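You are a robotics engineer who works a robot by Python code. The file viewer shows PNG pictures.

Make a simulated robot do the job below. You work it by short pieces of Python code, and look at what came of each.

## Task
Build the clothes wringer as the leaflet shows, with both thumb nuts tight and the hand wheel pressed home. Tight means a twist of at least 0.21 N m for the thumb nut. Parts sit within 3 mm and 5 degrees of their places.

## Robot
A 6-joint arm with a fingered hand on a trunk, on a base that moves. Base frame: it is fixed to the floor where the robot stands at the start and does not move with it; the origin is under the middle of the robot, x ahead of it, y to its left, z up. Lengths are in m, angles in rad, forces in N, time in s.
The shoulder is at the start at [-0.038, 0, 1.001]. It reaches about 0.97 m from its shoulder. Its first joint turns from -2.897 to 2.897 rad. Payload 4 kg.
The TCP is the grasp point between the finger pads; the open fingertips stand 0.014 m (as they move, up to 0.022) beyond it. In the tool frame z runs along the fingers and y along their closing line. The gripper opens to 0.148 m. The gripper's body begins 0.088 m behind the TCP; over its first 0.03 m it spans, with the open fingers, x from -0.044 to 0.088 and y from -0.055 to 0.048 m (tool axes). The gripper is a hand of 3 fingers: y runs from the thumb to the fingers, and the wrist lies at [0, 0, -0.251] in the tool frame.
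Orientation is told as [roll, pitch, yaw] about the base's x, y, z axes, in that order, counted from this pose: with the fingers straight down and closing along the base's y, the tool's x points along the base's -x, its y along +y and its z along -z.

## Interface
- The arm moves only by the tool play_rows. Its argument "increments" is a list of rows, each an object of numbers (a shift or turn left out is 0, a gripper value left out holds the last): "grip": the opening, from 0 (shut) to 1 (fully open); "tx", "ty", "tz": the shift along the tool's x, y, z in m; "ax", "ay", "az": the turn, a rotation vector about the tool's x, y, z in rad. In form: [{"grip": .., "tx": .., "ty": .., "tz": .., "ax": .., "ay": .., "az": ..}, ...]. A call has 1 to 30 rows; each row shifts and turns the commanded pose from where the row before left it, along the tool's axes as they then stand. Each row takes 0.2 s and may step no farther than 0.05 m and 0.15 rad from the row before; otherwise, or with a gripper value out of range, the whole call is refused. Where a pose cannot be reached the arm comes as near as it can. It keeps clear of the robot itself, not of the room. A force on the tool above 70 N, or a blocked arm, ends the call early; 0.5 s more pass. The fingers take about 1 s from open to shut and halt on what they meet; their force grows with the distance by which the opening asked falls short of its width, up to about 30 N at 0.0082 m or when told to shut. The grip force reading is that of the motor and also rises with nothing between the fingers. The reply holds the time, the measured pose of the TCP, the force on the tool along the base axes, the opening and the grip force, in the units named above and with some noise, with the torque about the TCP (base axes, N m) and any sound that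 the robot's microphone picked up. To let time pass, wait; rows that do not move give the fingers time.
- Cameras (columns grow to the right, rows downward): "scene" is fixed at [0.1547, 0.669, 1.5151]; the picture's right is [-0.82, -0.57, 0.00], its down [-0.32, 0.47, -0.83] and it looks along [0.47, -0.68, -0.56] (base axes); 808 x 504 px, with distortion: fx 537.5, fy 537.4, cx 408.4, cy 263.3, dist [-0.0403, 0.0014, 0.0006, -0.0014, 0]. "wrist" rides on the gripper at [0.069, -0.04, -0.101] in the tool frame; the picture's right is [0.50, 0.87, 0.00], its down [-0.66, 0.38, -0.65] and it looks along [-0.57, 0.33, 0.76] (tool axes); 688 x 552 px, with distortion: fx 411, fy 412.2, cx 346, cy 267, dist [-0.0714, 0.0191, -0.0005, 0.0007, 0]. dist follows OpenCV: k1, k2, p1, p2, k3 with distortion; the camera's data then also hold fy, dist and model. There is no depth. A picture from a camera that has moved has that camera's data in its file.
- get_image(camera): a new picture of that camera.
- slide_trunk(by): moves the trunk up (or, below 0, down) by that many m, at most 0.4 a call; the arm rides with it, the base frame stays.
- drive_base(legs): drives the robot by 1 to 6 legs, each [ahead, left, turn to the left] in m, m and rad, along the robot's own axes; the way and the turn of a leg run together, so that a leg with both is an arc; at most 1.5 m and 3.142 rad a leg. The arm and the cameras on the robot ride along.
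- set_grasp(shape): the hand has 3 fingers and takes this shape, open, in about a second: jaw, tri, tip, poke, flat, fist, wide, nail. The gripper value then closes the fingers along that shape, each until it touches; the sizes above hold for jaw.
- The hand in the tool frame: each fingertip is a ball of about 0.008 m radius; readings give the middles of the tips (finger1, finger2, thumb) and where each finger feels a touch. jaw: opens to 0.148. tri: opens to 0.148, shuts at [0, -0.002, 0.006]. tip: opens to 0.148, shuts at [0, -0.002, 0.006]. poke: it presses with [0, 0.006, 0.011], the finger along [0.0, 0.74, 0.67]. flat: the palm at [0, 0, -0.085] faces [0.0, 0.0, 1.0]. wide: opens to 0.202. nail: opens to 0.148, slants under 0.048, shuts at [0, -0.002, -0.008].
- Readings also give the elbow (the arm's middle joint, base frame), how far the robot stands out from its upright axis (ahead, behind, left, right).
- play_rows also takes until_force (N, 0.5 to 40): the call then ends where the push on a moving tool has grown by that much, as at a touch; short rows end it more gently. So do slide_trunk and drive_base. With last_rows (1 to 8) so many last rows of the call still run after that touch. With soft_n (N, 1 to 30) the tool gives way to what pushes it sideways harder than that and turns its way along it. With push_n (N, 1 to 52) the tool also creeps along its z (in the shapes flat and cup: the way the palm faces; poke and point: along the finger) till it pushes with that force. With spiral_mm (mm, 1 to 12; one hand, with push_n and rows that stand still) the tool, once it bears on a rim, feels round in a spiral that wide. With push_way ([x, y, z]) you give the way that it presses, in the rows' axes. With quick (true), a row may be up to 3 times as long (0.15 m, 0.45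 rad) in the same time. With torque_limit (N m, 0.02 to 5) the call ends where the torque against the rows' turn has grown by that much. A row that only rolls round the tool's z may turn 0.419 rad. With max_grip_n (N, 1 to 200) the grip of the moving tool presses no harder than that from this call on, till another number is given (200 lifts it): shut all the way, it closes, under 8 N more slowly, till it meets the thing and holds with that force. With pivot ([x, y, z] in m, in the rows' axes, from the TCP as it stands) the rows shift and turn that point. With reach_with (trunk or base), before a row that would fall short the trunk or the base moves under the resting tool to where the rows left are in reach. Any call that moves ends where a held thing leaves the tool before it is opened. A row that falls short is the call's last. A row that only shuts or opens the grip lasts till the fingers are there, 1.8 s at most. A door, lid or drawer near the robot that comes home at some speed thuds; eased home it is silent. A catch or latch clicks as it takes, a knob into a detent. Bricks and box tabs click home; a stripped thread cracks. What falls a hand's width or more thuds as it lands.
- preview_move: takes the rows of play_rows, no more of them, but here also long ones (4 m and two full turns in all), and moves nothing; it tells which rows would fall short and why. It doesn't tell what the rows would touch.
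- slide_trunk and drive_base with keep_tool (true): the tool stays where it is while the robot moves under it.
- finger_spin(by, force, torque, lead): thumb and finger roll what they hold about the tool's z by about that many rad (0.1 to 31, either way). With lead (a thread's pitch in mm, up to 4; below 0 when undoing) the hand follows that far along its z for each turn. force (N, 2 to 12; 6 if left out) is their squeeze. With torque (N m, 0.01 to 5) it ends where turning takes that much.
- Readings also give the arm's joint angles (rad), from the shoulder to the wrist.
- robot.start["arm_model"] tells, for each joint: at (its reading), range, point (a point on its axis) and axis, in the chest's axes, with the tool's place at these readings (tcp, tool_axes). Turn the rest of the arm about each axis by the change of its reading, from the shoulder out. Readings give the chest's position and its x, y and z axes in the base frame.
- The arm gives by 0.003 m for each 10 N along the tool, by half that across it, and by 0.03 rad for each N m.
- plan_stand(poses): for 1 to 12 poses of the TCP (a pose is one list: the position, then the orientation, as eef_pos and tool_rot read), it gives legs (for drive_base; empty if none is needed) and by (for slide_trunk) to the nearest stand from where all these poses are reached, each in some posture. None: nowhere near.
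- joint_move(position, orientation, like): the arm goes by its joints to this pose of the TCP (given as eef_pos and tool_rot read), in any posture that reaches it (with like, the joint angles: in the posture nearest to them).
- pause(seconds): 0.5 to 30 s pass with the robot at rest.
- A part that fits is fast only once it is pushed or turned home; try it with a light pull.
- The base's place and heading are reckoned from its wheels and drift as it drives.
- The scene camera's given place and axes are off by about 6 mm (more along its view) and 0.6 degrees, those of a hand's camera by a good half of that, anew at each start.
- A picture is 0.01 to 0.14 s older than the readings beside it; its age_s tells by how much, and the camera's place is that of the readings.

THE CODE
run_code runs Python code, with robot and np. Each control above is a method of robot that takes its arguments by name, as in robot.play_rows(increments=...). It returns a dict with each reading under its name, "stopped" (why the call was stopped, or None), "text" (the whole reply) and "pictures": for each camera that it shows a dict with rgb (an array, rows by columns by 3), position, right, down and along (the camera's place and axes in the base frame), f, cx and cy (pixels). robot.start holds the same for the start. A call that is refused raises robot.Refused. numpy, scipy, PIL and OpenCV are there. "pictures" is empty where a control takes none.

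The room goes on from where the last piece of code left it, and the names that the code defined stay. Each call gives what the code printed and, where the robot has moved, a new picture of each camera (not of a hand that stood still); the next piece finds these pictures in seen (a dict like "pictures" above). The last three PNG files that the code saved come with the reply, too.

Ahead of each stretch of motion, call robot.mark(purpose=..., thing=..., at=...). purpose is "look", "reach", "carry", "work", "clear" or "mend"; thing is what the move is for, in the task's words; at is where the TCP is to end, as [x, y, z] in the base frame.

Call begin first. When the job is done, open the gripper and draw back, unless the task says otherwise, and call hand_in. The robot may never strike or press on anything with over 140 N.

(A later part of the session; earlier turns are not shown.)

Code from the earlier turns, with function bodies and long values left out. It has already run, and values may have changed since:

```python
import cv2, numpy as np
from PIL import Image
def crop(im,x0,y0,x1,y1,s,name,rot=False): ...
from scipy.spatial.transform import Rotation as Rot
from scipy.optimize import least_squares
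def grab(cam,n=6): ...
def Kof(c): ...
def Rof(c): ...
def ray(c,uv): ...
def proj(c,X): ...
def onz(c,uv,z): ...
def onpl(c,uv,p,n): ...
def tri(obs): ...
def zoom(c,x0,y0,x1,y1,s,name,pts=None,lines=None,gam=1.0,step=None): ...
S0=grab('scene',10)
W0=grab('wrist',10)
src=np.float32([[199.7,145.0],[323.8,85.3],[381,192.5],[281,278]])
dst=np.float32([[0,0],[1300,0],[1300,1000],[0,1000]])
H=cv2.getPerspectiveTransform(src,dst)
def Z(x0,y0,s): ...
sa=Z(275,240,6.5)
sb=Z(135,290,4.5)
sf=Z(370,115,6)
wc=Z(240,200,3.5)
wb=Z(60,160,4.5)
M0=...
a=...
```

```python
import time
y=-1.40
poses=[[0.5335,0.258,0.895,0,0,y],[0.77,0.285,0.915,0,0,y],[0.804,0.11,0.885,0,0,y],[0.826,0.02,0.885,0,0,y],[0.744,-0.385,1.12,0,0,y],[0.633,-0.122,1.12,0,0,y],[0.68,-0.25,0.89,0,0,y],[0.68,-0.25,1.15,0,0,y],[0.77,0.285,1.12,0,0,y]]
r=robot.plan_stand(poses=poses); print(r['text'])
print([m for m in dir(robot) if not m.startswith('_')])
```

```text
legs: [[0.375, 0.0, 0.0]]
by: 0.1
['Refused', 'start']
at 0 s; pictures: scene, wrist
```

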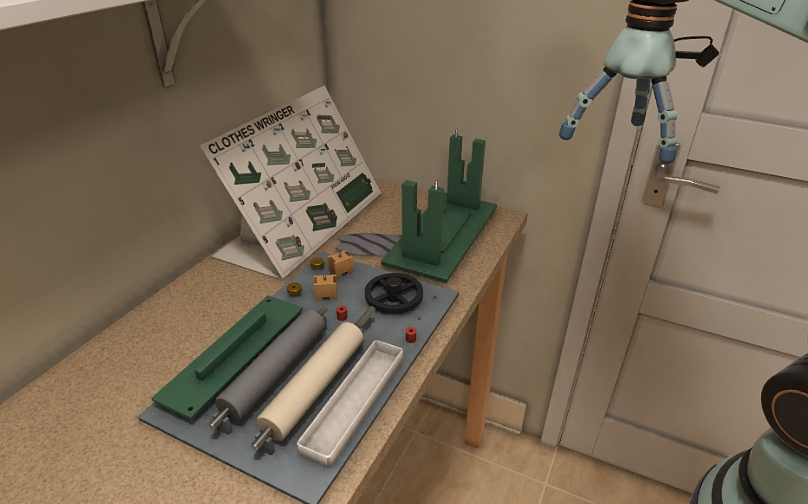

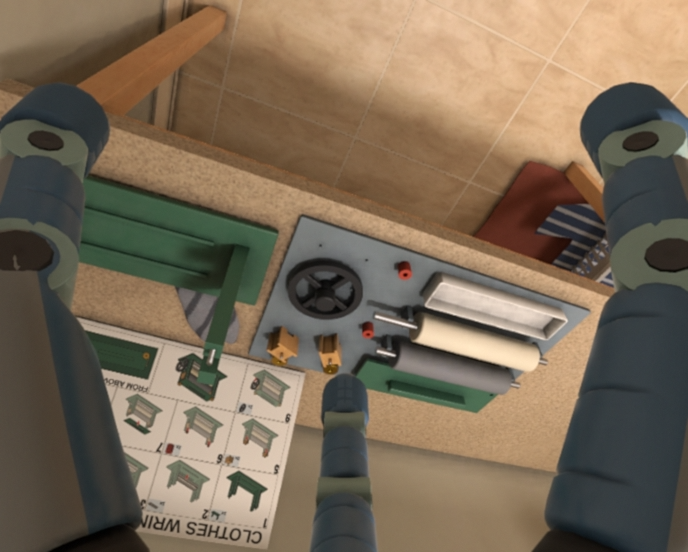

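```python
AM=robot.start['arm_model']
def fk(q,chest_p,chest_A,pts=False):
    # chest_A rows are chest axes in base
    R=np.eye(3);t=np.zeros(3);out=[]
    for i in range(7):
        p=np.array(AM['point'][i]);a=np.array(AM['axis'][i])
        out.append(R@p+t)
        if np.linalg.norm(a)>0:
            Ri=Rot.from_rotvec(a/np.linalg.norm(a)*(q[i]-AM['at'][i])).as_matrix()
            t=t+R@(p-Ri@p);R=R@Ri
    C=np.array(chest_A).T
    P=C@(R@np.array(AM['tcp'])+t)+chest_p; Rt=C@R@np.array(AM['tool_axes']).T
    if pts: return P,Rt,[C@o+chest_p for o in out]
    return P,Rt
R0=np.diag([-1.,1,-1])
def rpy2R(rpy): return Rot.from_euler('xyz',rpy).as_matrix()@R0
def R2rpy(R): return Rot.from_matrix(R@R0.T).as_euler('xyz')
st=robot.start
print(fk(st['joint angles'],np.array(st['chest position']),st['chest axes'],True))
def ik(P,R,q0,cp,cA):
    idx=[0,1,3,4,5,6];lo=np.array([AM['range'][i][0] for i in idx]);hi=np.array([AM['range'][i][1] for i in idx])
    def f(x):
        q=np.zeros(7);q[idx]=x;p,r=fk(q,cp,cA);return np.r_[p-P,0.3*Rot.from_matrix(r@R.T).as_rotvec()]
    s=least_squares(f,np.clip(np.array(q0)[idx],lo+1e-3,hi-1e-3),bounds=(lo,hi));q=np.zeros(7);q[idx]=s.x
    return q,np.linalg.norm(s.fun)
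for dx,dy,dz in [(0.25,0,0.1),(0.28,0,0.1),(0.31,0,0.1),(0.28,-0.05,0.1),(0.3,0,0.05),(0.3,0,0)]:
    print(dx,dy,dz,[ (round(ik(np.array(p[:3]),rpy2R(p[3:]),[0,.5,0,1,0,1.5,-.6],np.array(st['chest position'])+[dx,dy,dz],st['chest axes'])[1],3), round(ik(np.array(p[:3]),rpy2R(p[3:]),[0,.5,0,1,0,1.5,-.6],np.array(st['chest position'])+[dx,dy,dz],st['chest axes'])[0][3],2)) for p in poses])
L=[]
for z in (0.7,0.8,0.87,1.0):
  for rr in (0.1,):
    L.append(proj(S0,[[-0.068+rr*np.cos(a),rr*np.sin(a),z] for a in np.linspace(0,6.283,40)]))
zoom(S0,608,304,808,504,4,'a.png',pts=proj(S0,[[-0.038,0,1.001]]),lines=L)
```

```text
(array([ 0.3169, -0.1351,  1.225 ]), array([[-0.9999,  0.0005,  0.0029],
       [ 0.0005,  1.    , -0.0015],
       [-0.0029, -0.0015, -0.9999]]), [array([-0.0715,  0.0008,  0.8353]), array([-0.0387,  0.0008,  0.9995]), array([-0.0318,  0.0089,  1.1113]), array([0.0178, 0.0101, 1.3714]), array([ 0.1098, -0.0318,  1.43  ]), array([ 0.3162, -0.1347,  1.4756]), array([ 0.3164, -0.1348,  1.4057])])
0.25 0 0.1 [(np.float64(0.0), np.float64(2.13)), (np.float64(0.0), np.float64(1.24)), (np.float64(0.0), np.float64(1.38)), (np.float64(0.0), np.float64(1.32)), (np.float64(0.0), np.float64(0.58)), (np.float64(0.0), np.float64(1.77)), (np.float64(0.0), np.float64(1.7)), (np.float64(0.0), np.float64(1.34)), (np.float64(0.0), np.float64(0.89))]
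0.28 0 0.1 [(np.float64(0.0), np.float64(2.21)), (np.float64(0.0), np.float64(1.38)), (np.float64(0.0), np.float64(1.52)), (np.float64(0.0), np.float64(1.47)), (np.float64(0.0), np.float64(0.83)), (np.float64(0.0), np.float64(1.86)), (np.float64(0.0), np.float64(1.8)), (np.float64(0.0), np.float64(1.46)), (np.float64(0.0), np.float64(1.07))]
0.31 0 0.1 [(np.float64(0.0), np.float64(2.28)), (np.float64(0.0), np.float64(1.51)), (np.float64(0.0), np.float64(1.65)), (np.float64(0.0), np.float64(1.6)), (np.float64(0.0), np.float64(1.01)), (np.float64(0.0), np.float64(1.95)), (np.float64(0.0), np.float64(1.9)), (np.float64(0.0), np.float64(1.56)), (np.float64(0.0), np.float64(1.21))]
0.28 -0.05 0.1 [(np.float64(0.0), np.float64(2.09)), (np.float64(0.0), np.float64(1.25)), (np.float64(0.0), np.float64(1.47)), (np.float64(0.0), np.float64(1.45)), (np.float64(0.0), np.float64(1.04)), (np.float64(0.0), np.float64(1.9)), (np.float64(0.0), np.float64(1.89)), (np.float64(0.0), np.float64(1.55)), (np.float64(0.0), np.float64(0.9))]
0.3 0 0.05 [(np.float64(0.0), np.float64(2.23)), (np.float64(0.0), np.float64(1.43)), (np.float64(0.0), np.float64(1.58)), (np.float64(0.0), np.float64(1.53)), (np.float64(0.0), np.float64(0.77)), (np.float64(0.0), np.float64(1.8)), (np.float64(0.0), np.float64(1.84)), (np.float64(0.0), np.float64(1.39)), (np.float64(0.0), np.float64(1.02))]
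0.3 0 0 [(np.float64(0.0), np.float64(2.18)), (np.float64(0.0), np.float64(1.37)), (np.float64(0.0), np.float64(1.54)), (np.float64(0.0), np.float64(1.49)), (np.float64(0.0), np.float64(0.4)), (np.float64(0.0), np.float64(1.67)), (np.float64(0.0), np.float64(1.8)), (np.float64(0.0), np.float64(1.23)), (np.float64(0.0), np.float64(0.82))]
at 0 s; pictures: a.png
```

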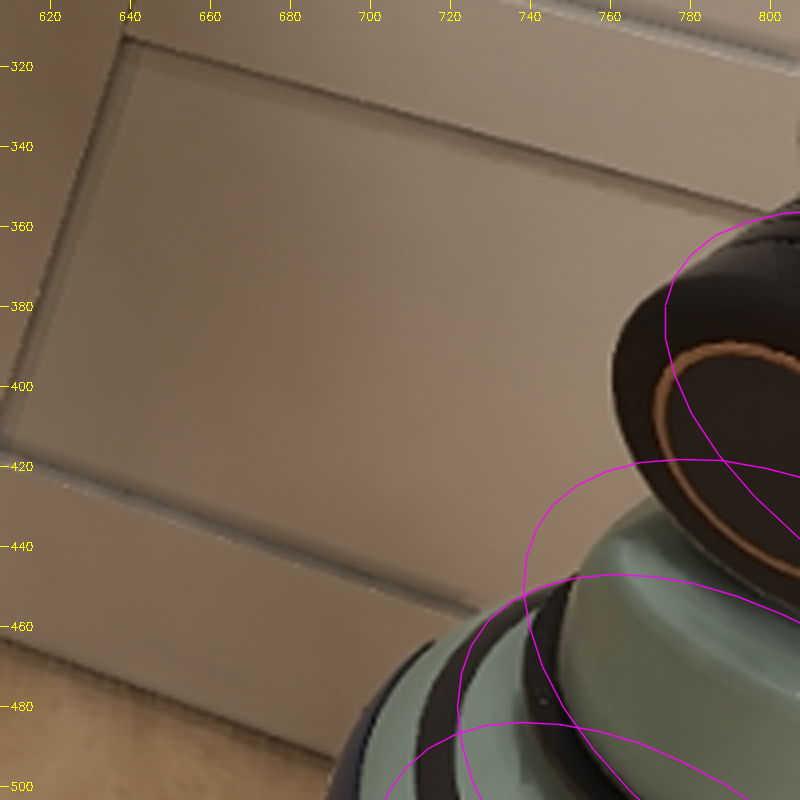

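```python
for uv in [(477,236),(528,160),(566,170),(540,232),(575,165)]:
    print(uv,onz(W0,uv,0),onz(W0,uv,0.2))
print('leg',onz(W0,(212,12),0))
zoom(W0,440,120,640,320,4,'a.png',gam=.8)
```

```text
(477, 236) [0.8362 0.7744 0.    ] [0.7476 0.6311 0.2   ]
(528, 160) [0.4898 0.7064 0.    ] [0.4534 0.5734 0.2   ]
(566, 170) [0.4458 0.8558 0.    ] [0.4161 0.7002 0.2   ]
(540, 232) [0.6908 0.9835 0.    ] [0.6242 0.8087 0.2   ]
(575, 165) [0.415  0.8686 0.    ] [0.39   0.7111 0.2   ]
leg [ 0.6079 -0.4082  0.    ]
at 0 s; pictures: a.png
```

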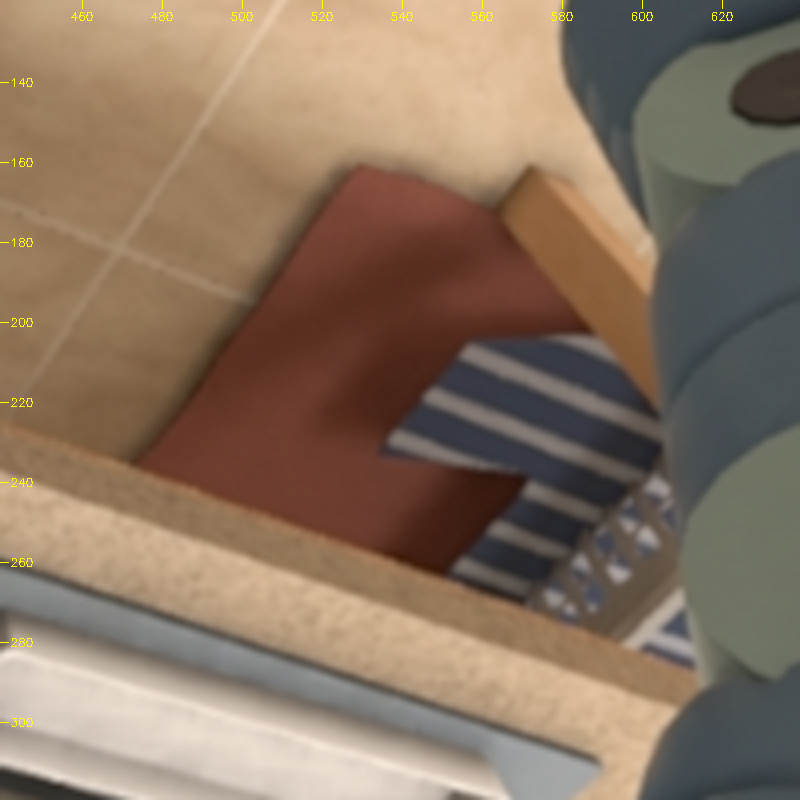

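```python
robot.mark(purpose='reach',thing='drip tray',at=[0.61,-0.136,1.225])
r=robot.slide_trunk(by=0.1,keep_tool=True); print(r['text'])
```

```text
time: 2.2
eef_pos: [0.3178, -0.1364, 1.2248]
tool_rot: [0.0, 0.001, 0.0]
contact_force: [0.8, 0.6, -0.1]
moment: [-0.01, 0.02, -0.01]
opening: 0.1482
grasp_force: 0.0
shape: jaw
fingertips: [[0.071, 0.0414, 0.0061], [-0.0711, 0.0405, 0.0066], [0.0003, -0.0823, 0.0063]]
joint angles: [0.443, -0.173, 0.0, 1.703, 0.066, 1.471, -2.016]
elbow: [0.0035, 0.0122, 1.4727]
trunk travel left (down, up): [-0.25, 0.067]
robot x, y, heading: [-0.0026, -0.0018, 0.003]
stands out: [0.401, 0.293, 0.352, 0.26]
chest position: [-0.0611, 0.0005, 1.1025]
chest axes: [[0.988, 0.0, -0.1543], [0.0, 1.0, 0.0], [0.1543, 0.0, 0.988]]
at 2 s; pictures: scene, wrist
```

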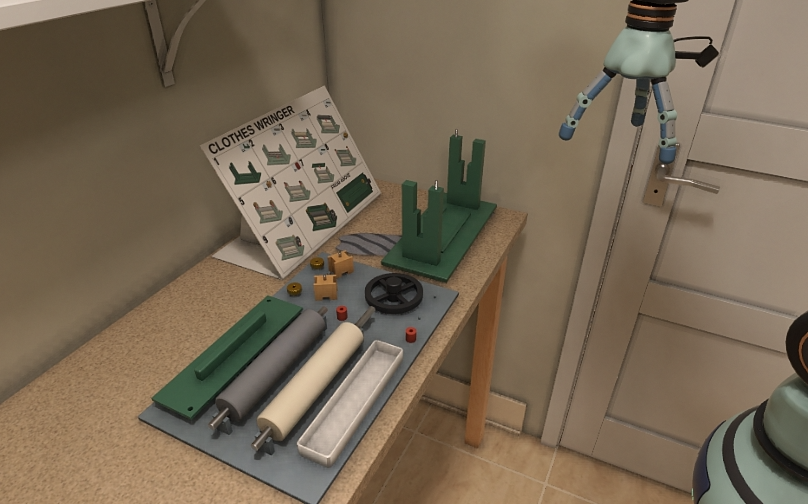

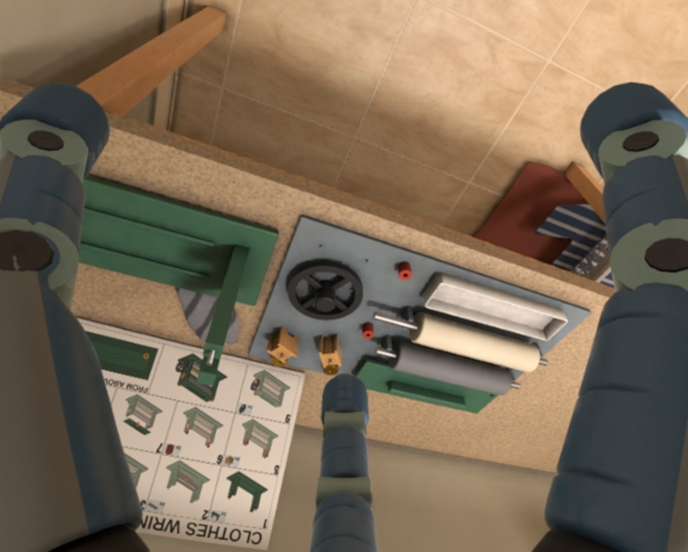

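```python
r=robot.drive_base(legs=[[0.28,0,0]]); print(r['text'])
VIEWS={}
def snap(name,n=5):
    ims=[];ps=[];Rs=[];cs=[]
    for i in range(n):
        rr=robot.get_image(camera='wrist');d=dict(rr['pictures']['wrist']);ims.append(d['rgb'].astype(np.float32));cs.append(d)
    d['rgb']=np.clip(np.mean(ims,0)+.5,0,255).astype(np.uint8)
    for k in ('position','right','down','along'): d[k]=np.mean([c[k] for c in cs],0)
    d['read']={k:v for k,v in rr.items() if k not in('pictures','text')}
    VIEWS[name]=d; return d
W1=snap('W1');print({k:v for k,v in W1.items() if k!='rgb'})
```

```text
time: 4.5
eef_pos: [0.5942, -0.1361, 1.2257]
tool_rot: [0.0, 0.001, 0.0]
contact_force: [-0.2, -0.4, 1.1]
moment: [-0.01, 0.02, -0.02]
opening: 0.1482
grasp_force: 0.1
shape: jaw
fingertips: [[0.071, 0.0414, 0.0061], [-0.0711, 0.0405, 0.0066], [0.0003, -0.0823, 0.0063]]
joint angles: [0.443, -0.173, 0.0, 1.703, 0.066, 1.471, -2.016]
elbow: [0.2802, 0.0115, 1.4708]
trunk travel left (down, up): [-0.25, 0.067]
robot x, y, heading: [0.2783, -0.0027, -0.001]
stands out: [0.401, 0.293, 0.352, 0.26]
chest position: [0.2165, -0.0012, 1.102]
chest axes: [[0.988, 0.0008, -0.1547], [-0.0008, 1.0, 0.0], [0.1547, 0.0001, 0.988]]
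{'position': array([ 0.5259, -0.1745,  1.3266]), 'right': array([-0.5009,  0.8655,  0.0002]), 'down': array([0.6549, 0.3788, 0.6539]), 'along': array([ 0.5659,  0.3277, -0.7566]), 'f': 411.0, 'cx': 346.0, 'cy': 267.0, 'fy': 412.2, 'dist': array([-0.0714,  0.0191, -0.0005,  0.0007,  0.    ]), 'model': 'radial', 'age_s': 0.052, 'read': {'stopped': None, 'taken': ''}}
at 5 s; pictures: scene, wrist
```

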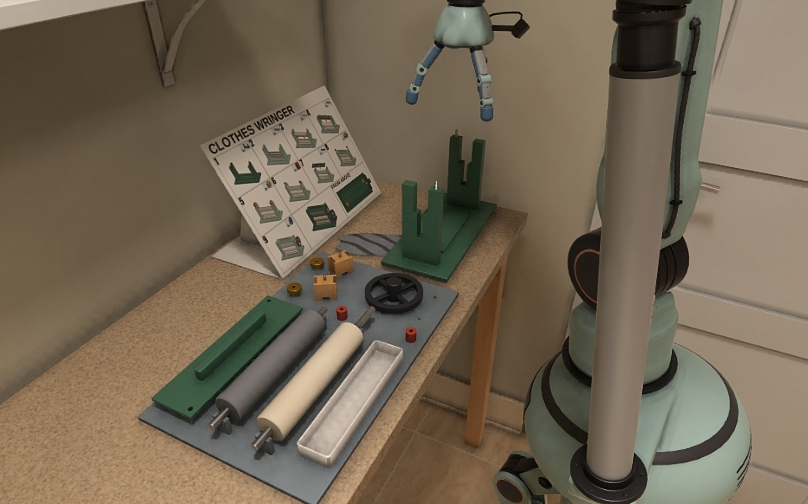

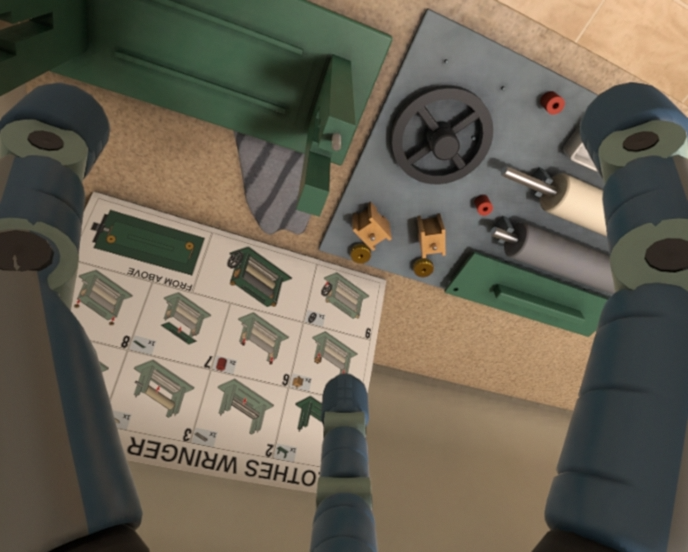

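```python
W1=snap('W1',12)
crop(W1['rgb'],70,185,390,470,4,'a.png',True)
zoom(W1,335,50,585,300,4.5,'b.png',gam=.7)
zoom(W1,0,0,400,230,3,'c.png',gam=.6)
```

```text
at 5 s; pictures: a.png, b.png, c.png
```

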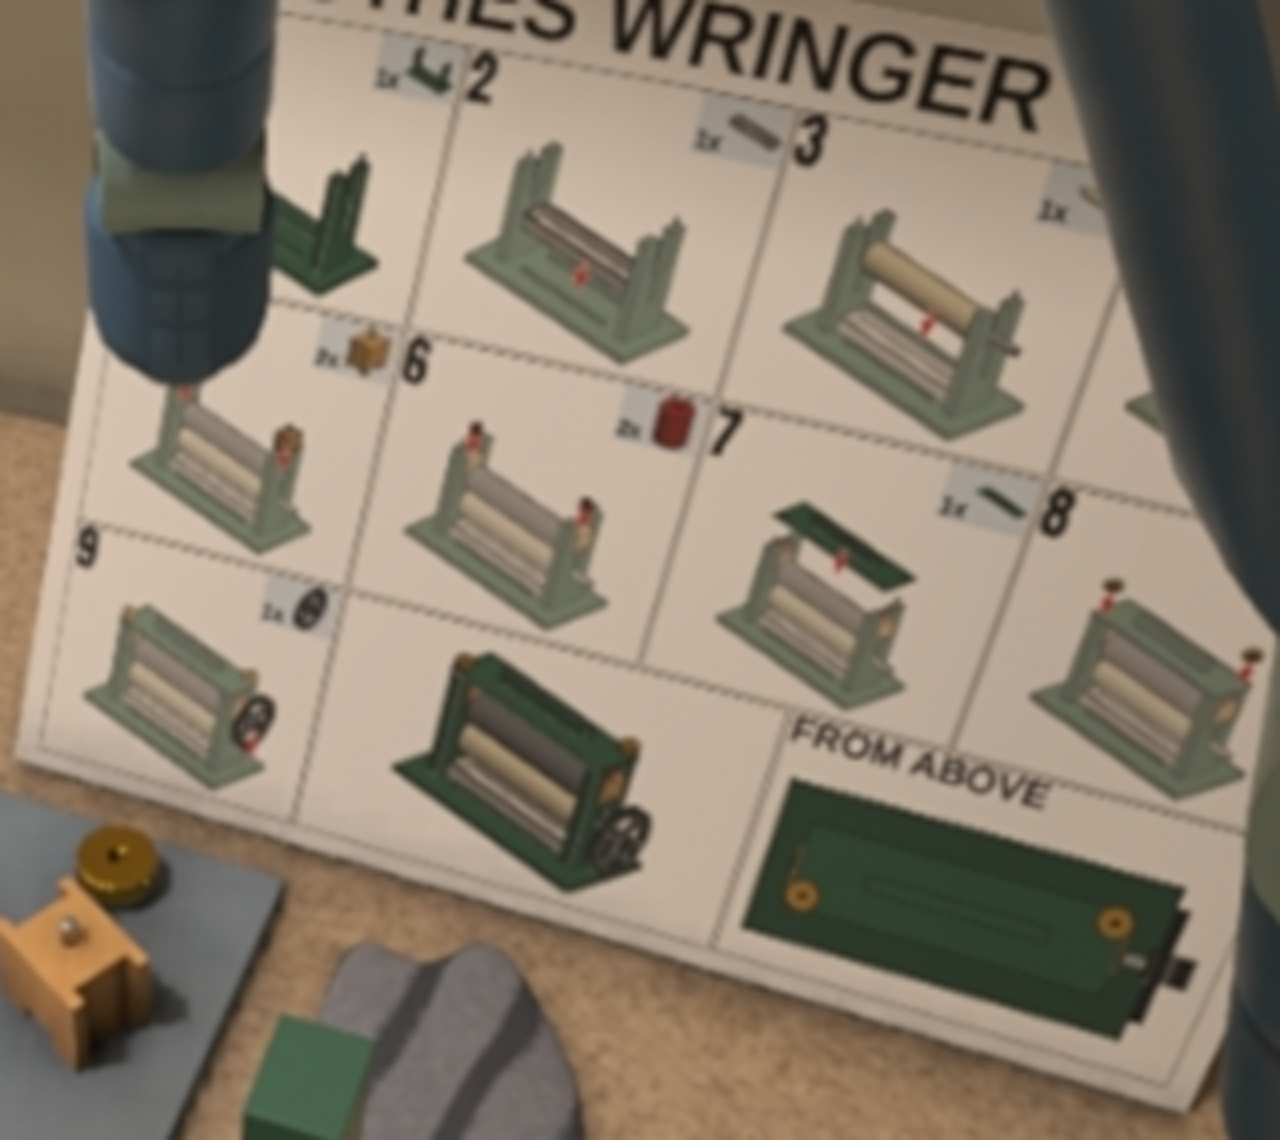

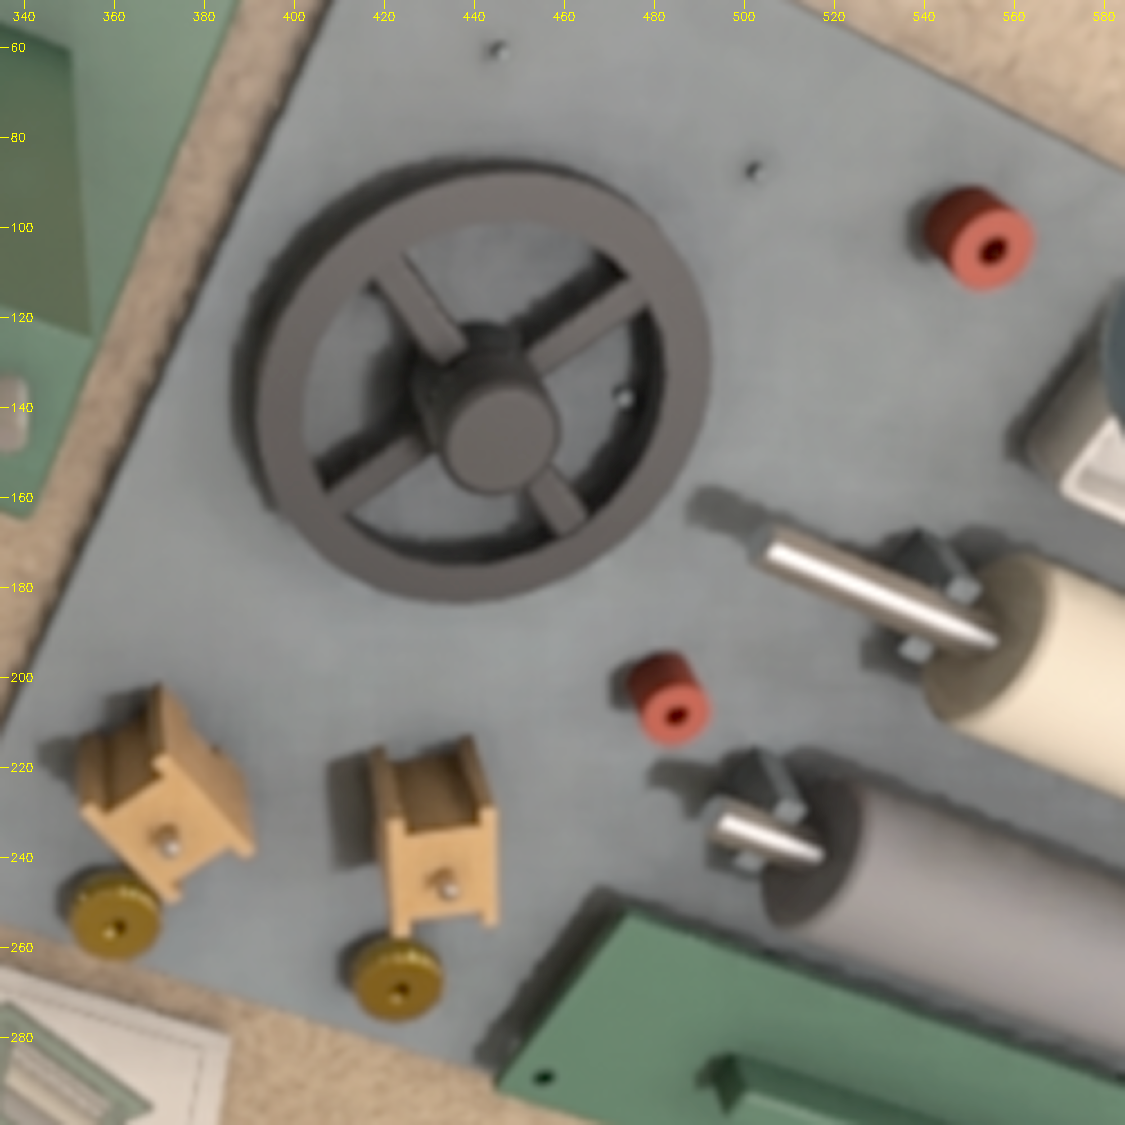

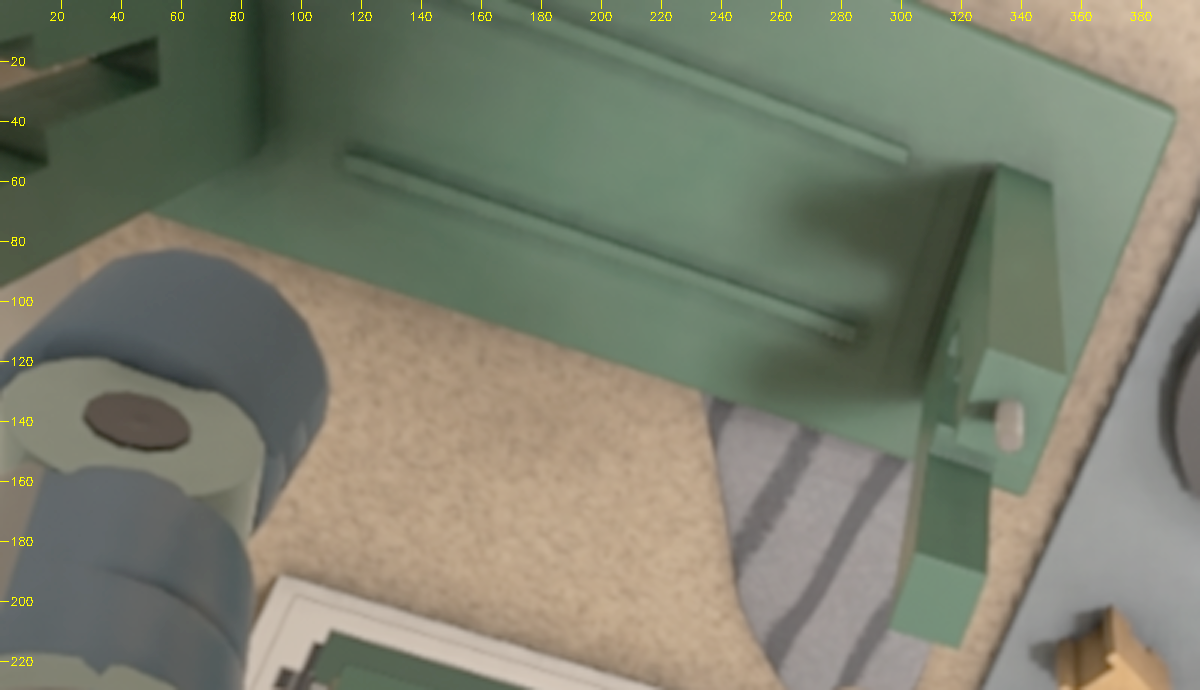

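```python
from scipy.spatial.transform import Slerp
LAST={'r':r}
CMD={'p':np.array(r['eef_pos']),'R':rpy2R(r['tool_rot']),'g':1.0}
def meas(r=None):
    r=r or LAST['r']; return np.array(r['eef_pos']),rpy2R(r['tool_rot'])
def yawR(deg): return rpy2R([0,0,np.radians(deg)])
def brief(r):
    print('t',r['time'],'pos',r['eef_pos'],'rpy°',np.degrees(r['tool_rot']).round(2),'F',r['contact_force'],'M',r['moment'],'open',r['opening'],'gf',r['grasp_force'],'stop',r['stopped'])
    ex=[l for l in r['text'].split('\n') if l.split(':')[0] not in ('time','eef_pos','tool_rot','contact_force','moment','opening','grasp_force','shape','elbow','trunk travel left (down, up)','robot x, y, heading','stands out','chest position','chest axes')]
    print('   ',' | '.join(ex))
def plan(wps,v=0.04,w=0.13,blend=0.04,ramp=2.0,start=None):
    """wps: list of (pos,R or None,grip or None) -> list of absolute (p,R,g)"""
    s0=start or (CMD['p'],CMD['R'],CMD['g'])
    P=[np.array(s0[0],float)];Rs=[s0[1]];G=[s0[2]]
    for wp in wps:
        P.append(np.array(wp[0],float)); Rs.append(wp[1] if len(wp)>1 and wp[1] is not None else Rs[-1]); G.append(wp[2] if len(wp)>2 and wp[2] is not None else G[-1])
    T=[0]
    for i in range(1,len(P)):
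        T.append(T[-1]+max(np.linalg.norm(P[i]-P[i-1])/v,Rot.from_matrix(Rs[i]@Rs[i-1].T).magnitude()/w,abs(G[i]-G[i-1])/0.2,1e-3))
    T=np.array(T);P=np.array(P);sl=Slerp(T,Rot.from_matrix(Rs))
    lin=lambda t:np.array([np.interp(t,T,P[:,k]) for k in range(3)])
    def pos(t):
        for i in range(1,len(T)-1):
            b=min(blend/v,(T[i]-T[i-1])/2,(T[i+1]-T[i])/2)
            if b>0 and abs(t-T[i])<b:
                u=(t-T[i]+b)/(2*b); return (1-u)**2*lin(T[i]-b)+2*u*(1-u)*P[i]+u*u*lin(T[i]+b)
        return lin(t)
    L=T[-1]; n=max(1,int(np.ceil(L+ramp*min(1,L/2))))
    wt=np.array([min(1,(k+.7)/(ramp+.7),(n-k-.3)/(ramp+.7)) for k in range(n)]) if ramp>0 else np.ones(n)
    while wt.max()*L/wt.sum()>1.05:
        n+=1; wt=np.array([min(1,(k+.7)/(ramp+.7),(n-k-.3)/(ramp+.7)) for k in range(n)]) if ramp>0 else np.ones(n)
    ts=np.minimum(np.cumsum(wt)/wt.sum()*L,L)
    return [(pos(t),sl(t).as_matrix(),float(np.interp(t,T,G))) for t in ts]
def torows(seq,start=None):
    p,R,g=start or (CMD['p'],CMD['R'],CMD['g']);rows=[]
    for (p2,R2,g2) in seq:
        t=R.T@(p2-p);a=Rot.from_matrix(R.T@R2).as_rotvec()
        d=dict(tx=float(t[0]),ty=float(t[1]),tz=float(t[2]),ax=float(a[0]),ay=float(a[1]),az=float(a[2]))
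        if abs(g2-g)>1e-6: d['grip']=float(np.clip(g2,0,1))
        rows.append(d);p,R,g=p2,R2,g2
    return rows
def play(seq,quiet=False,**kw):
    for i in range(0,len(seq),30):
        part=seq[i:i+30]
        r=robot.play_rows(increments=torows(part),**kw);LAST['r']=r
        CMD['p'],CMD['R'],CMD['g']=part[-1]
        if r['stopped'] or any(k in kw for k in('push_n','soft_n')):
            CMD['p'],CMD['R']=meas(r)
            if r['stopped']: break
    if not quiet: brief(r)
    return r
def go(wps,v=0.04,w=0.13,blend=0.04,ramp=2.0,hold=0,**kw):
    seq=plan(wps,v,w,blend,ramp); seq+= [seq[-1]]*hold
    return play(seq,**kw)
def preview(wps,**k):
    seq=plan(wps,**k); seq=seq[::max(1,int(np.ceil(len(seq)/29)))]+[seq[-1]]
    print(robot.preview_move(increments=torows(seq))['text'])
# spread of the readings
cs=[robot.get_image(camera='wrist')['pictures']['wrist'] for i in range(8)]
print(np.std([c['position'] for c in cs],0),np.std([c['along'] for c in cs],0))
preview([([0.57,-0.01,1.17],yawR(-70),None),([0.535,0.25,1.0],yawR(-80.5),0.5)])
```

```text
[0. 0. 0.] [0. 0. 0.]
every row is in reach
fingertips at the last pose, as now bent (base frame): [[0.564, 0.327, 0.994], [0.588, 0.187, 0.994], [0.455, 0.236, 0.993]]
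at 5 s; pictures: scene, wrist
```

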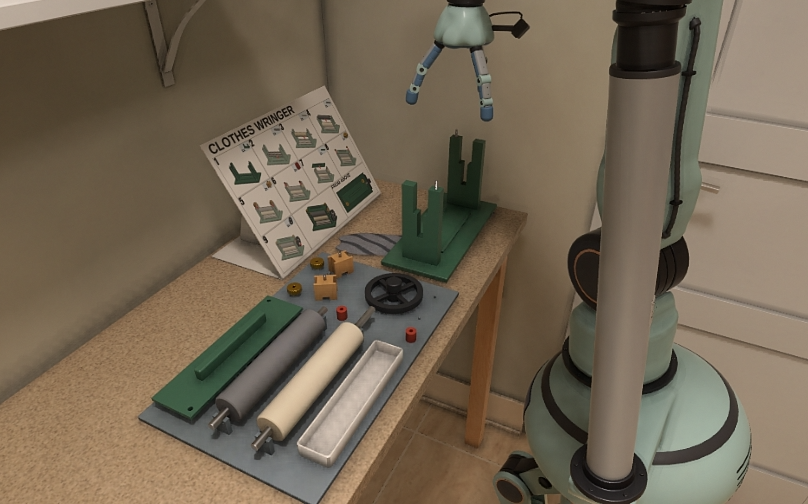

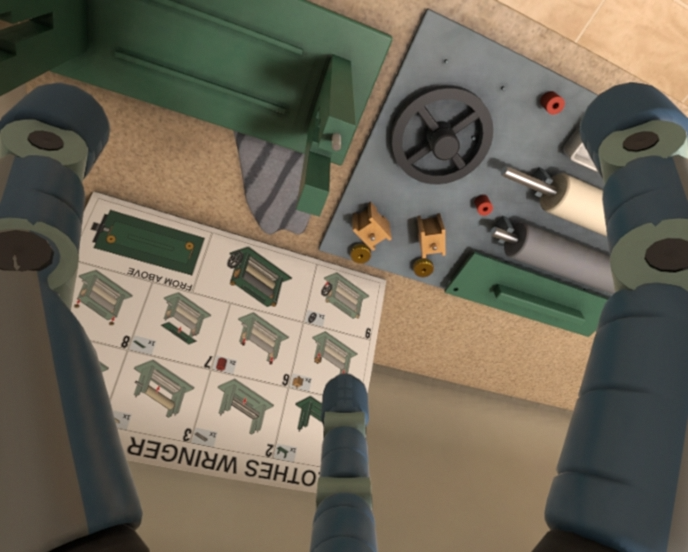

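```python
robot.mark(purpose='reach',thing='drip tray',at=[0.535,0.258,0.89])
r=go([([0.58,-0.04,1.175],yawR(-75),None)])
W2=snap('W2',10)
Image.fromarray(cv2.resize((255*(W2['rgb']/255.)**.7).astype(np.uint8),None,fx=2,fy=2,interpolation=cv2.INTER_CUBIC)).save('a.png')
```

```text
t 7.6 pos [0.5804, -0.0395, 1.1756] rpy° [ -0.23   0.11 -75.17] F [-0.1, -0.4, -0.4] M [0.0, 0.01, -0.05] open 0.1482 gf 0.2 stop None
    fingertips: [[0.071, 0.0414, 0.0061], [-0.0711, 0.0405, 0.0066], [0.0003, -0.0823, 0.0063]] | joint angles: [0.138, -0.272, 0.0, 1.937, 0.021, 1.326, -0.401] | joints allow a turn about the tool's z of: [3.316, -2.618]
at 8 s; pictures: scene, wrist, a.png
```

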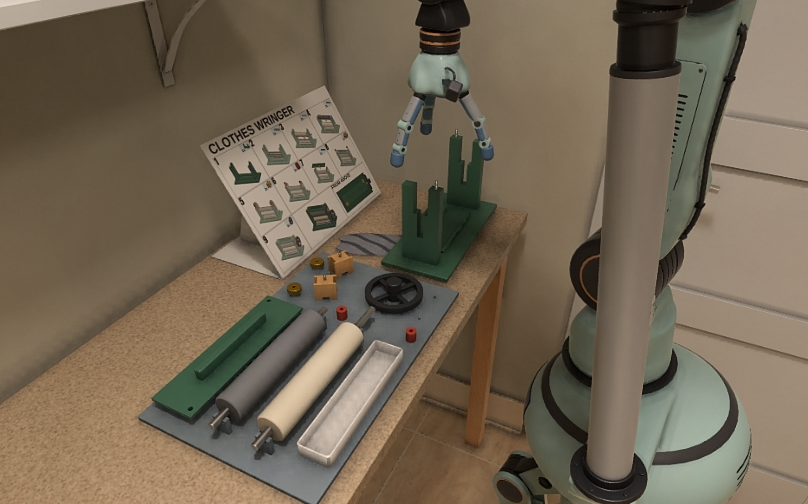

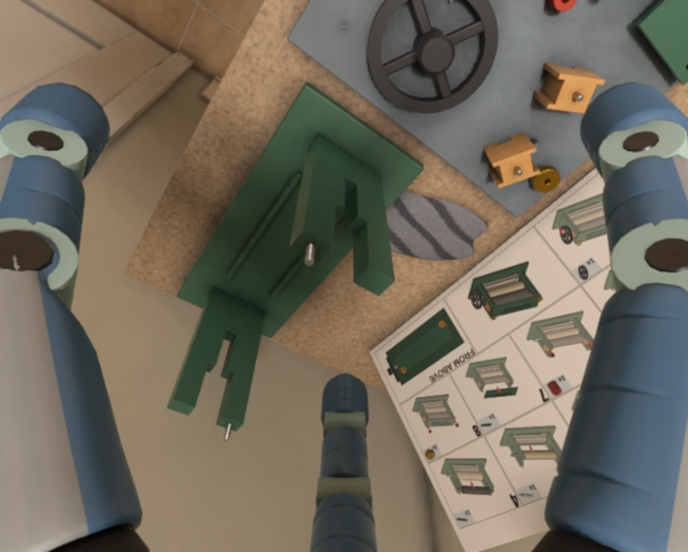

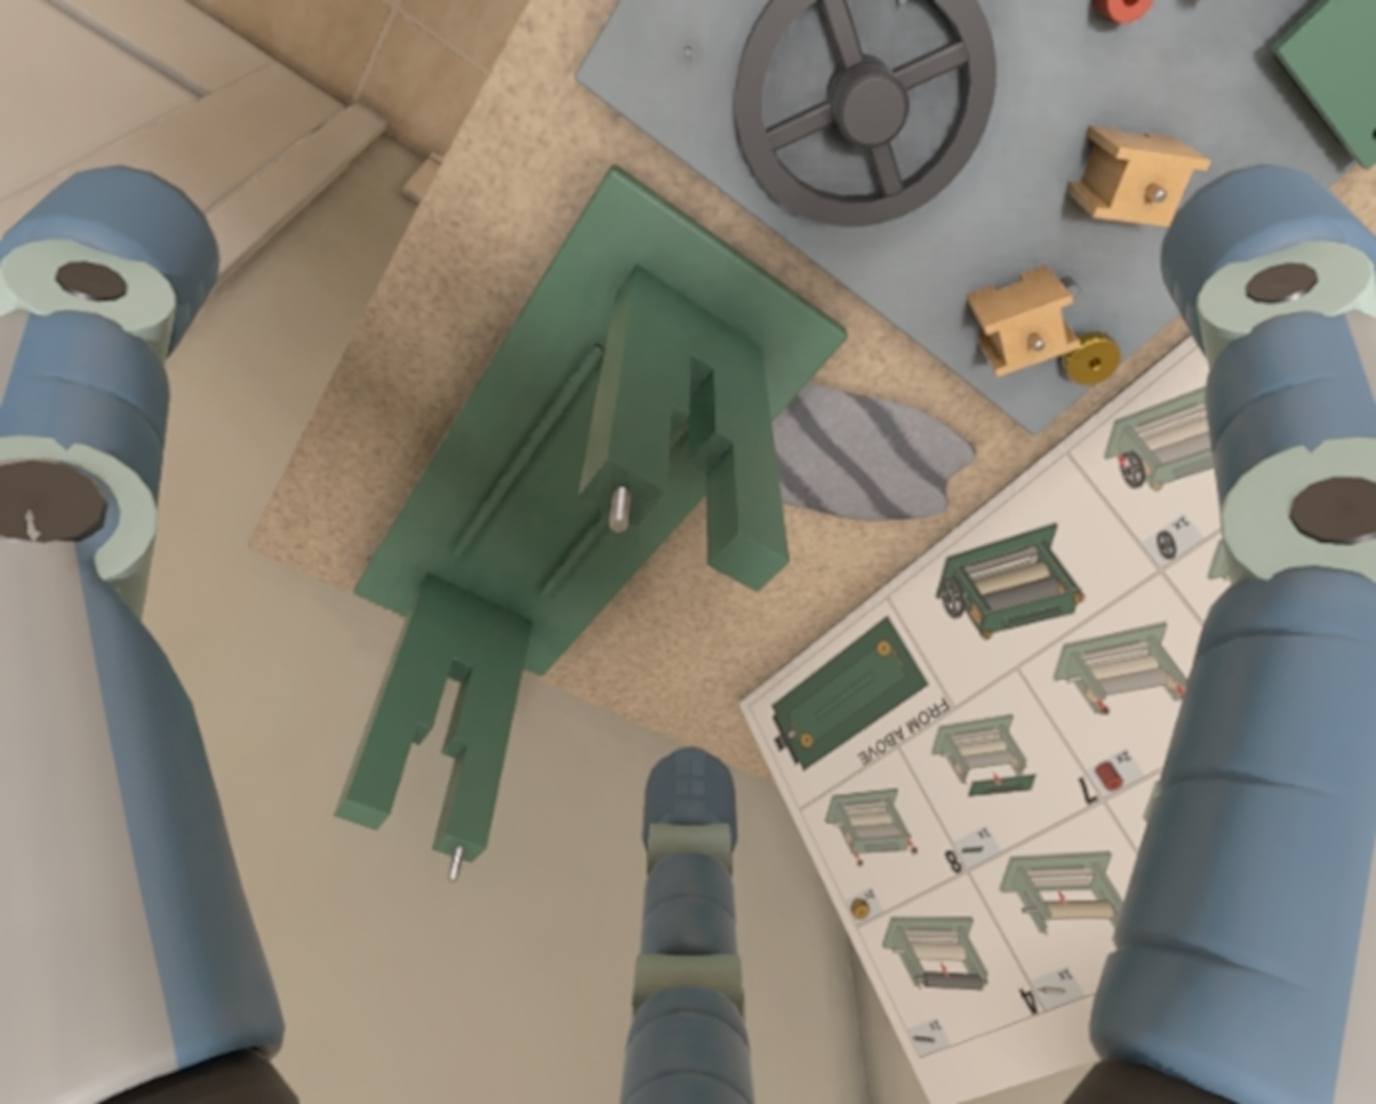

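```python
r=go([([0.555,0.15,1.07],yawR(-80.5),None)])
W3=snap('W3',10)
def full(c,name,gam=.7,s=2): Image.fromarray(cv2.resize((255*(c['rgb']/255.)**gam).astype(np.uint8),None,fx=s,fy=s,interpolation=cv2.INTER_CUBIC)).save(name)
full(W3,'a.png')
```

```text
t 9.6 pos [0.5536, 0.1509, 1.0694] rpy° [ -0.17   0.06 -80.33] F [0.3, 0.7, 0.0] M [-0.01, -0.01, -0.01] open 0.1482 gf 0.0 stop None
    fingertips: [[0.071, 0.0414, 0.0061], [-0.0711, 0.0405, 0.0066], [0.0003, -0.0823, 0.0063]] | joint angles: [-0.504, -0.155, 0.0, 2.152, -0.087, 1.014, 0.379] | joints allow a turn about the tool's z of: [2.618, -3.316]
at 10 s; pictures: scene, wrist, a.png
```

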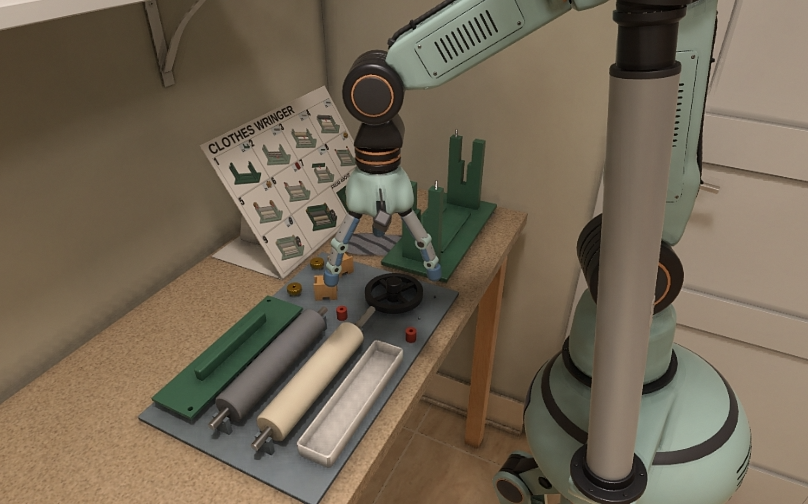

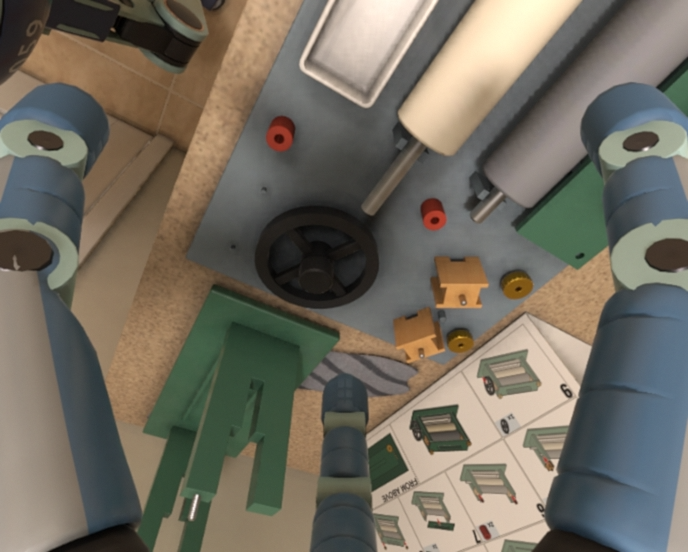

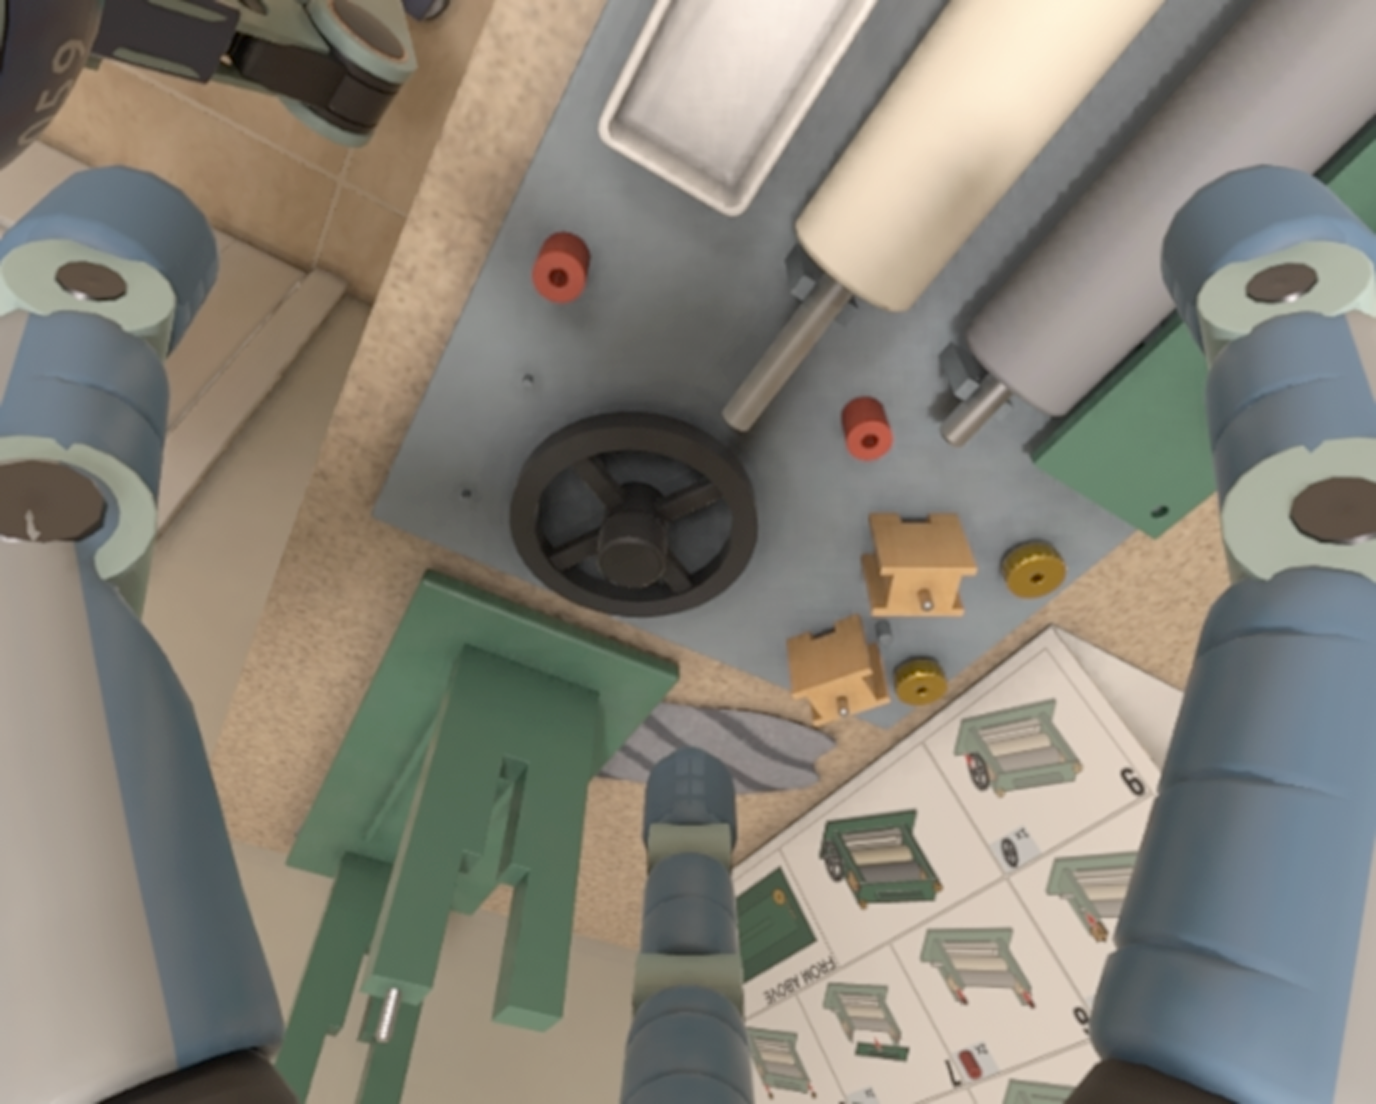

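```python
r=go([([0.537,0.26,0.975],yawR(-80.5),0.6)])
W4=snap('W4',10);S4=grab('scene',6)
full(W4,'a.png');zoom(S4,270,180,450,440,4,'b.png',gam=.8)
```

```text
t 11.3 pos [0.5375, 0.2594, 0.9743] rpy° [ -0.17   0.06 -80.33] F [0.5, 0.6, 1.2] M [-0.03, 0.0, 0.0] open 0.0732 gf 0.1 stop None
    fingertips: [[0.0332, 0.0194, 0.0047], [-0.0336, 0.0195, 0.005], [0.0004, -0.0483, 0.006]] | joint angles: [-0.768, 0.133, 0.0, 2.145, -0.154, 0.761, 0.705] | joints allow a turn about the tool's z of: [2.269, -3.665]
at 11 s; pictures: scene, wrist, a.png, b.png
```

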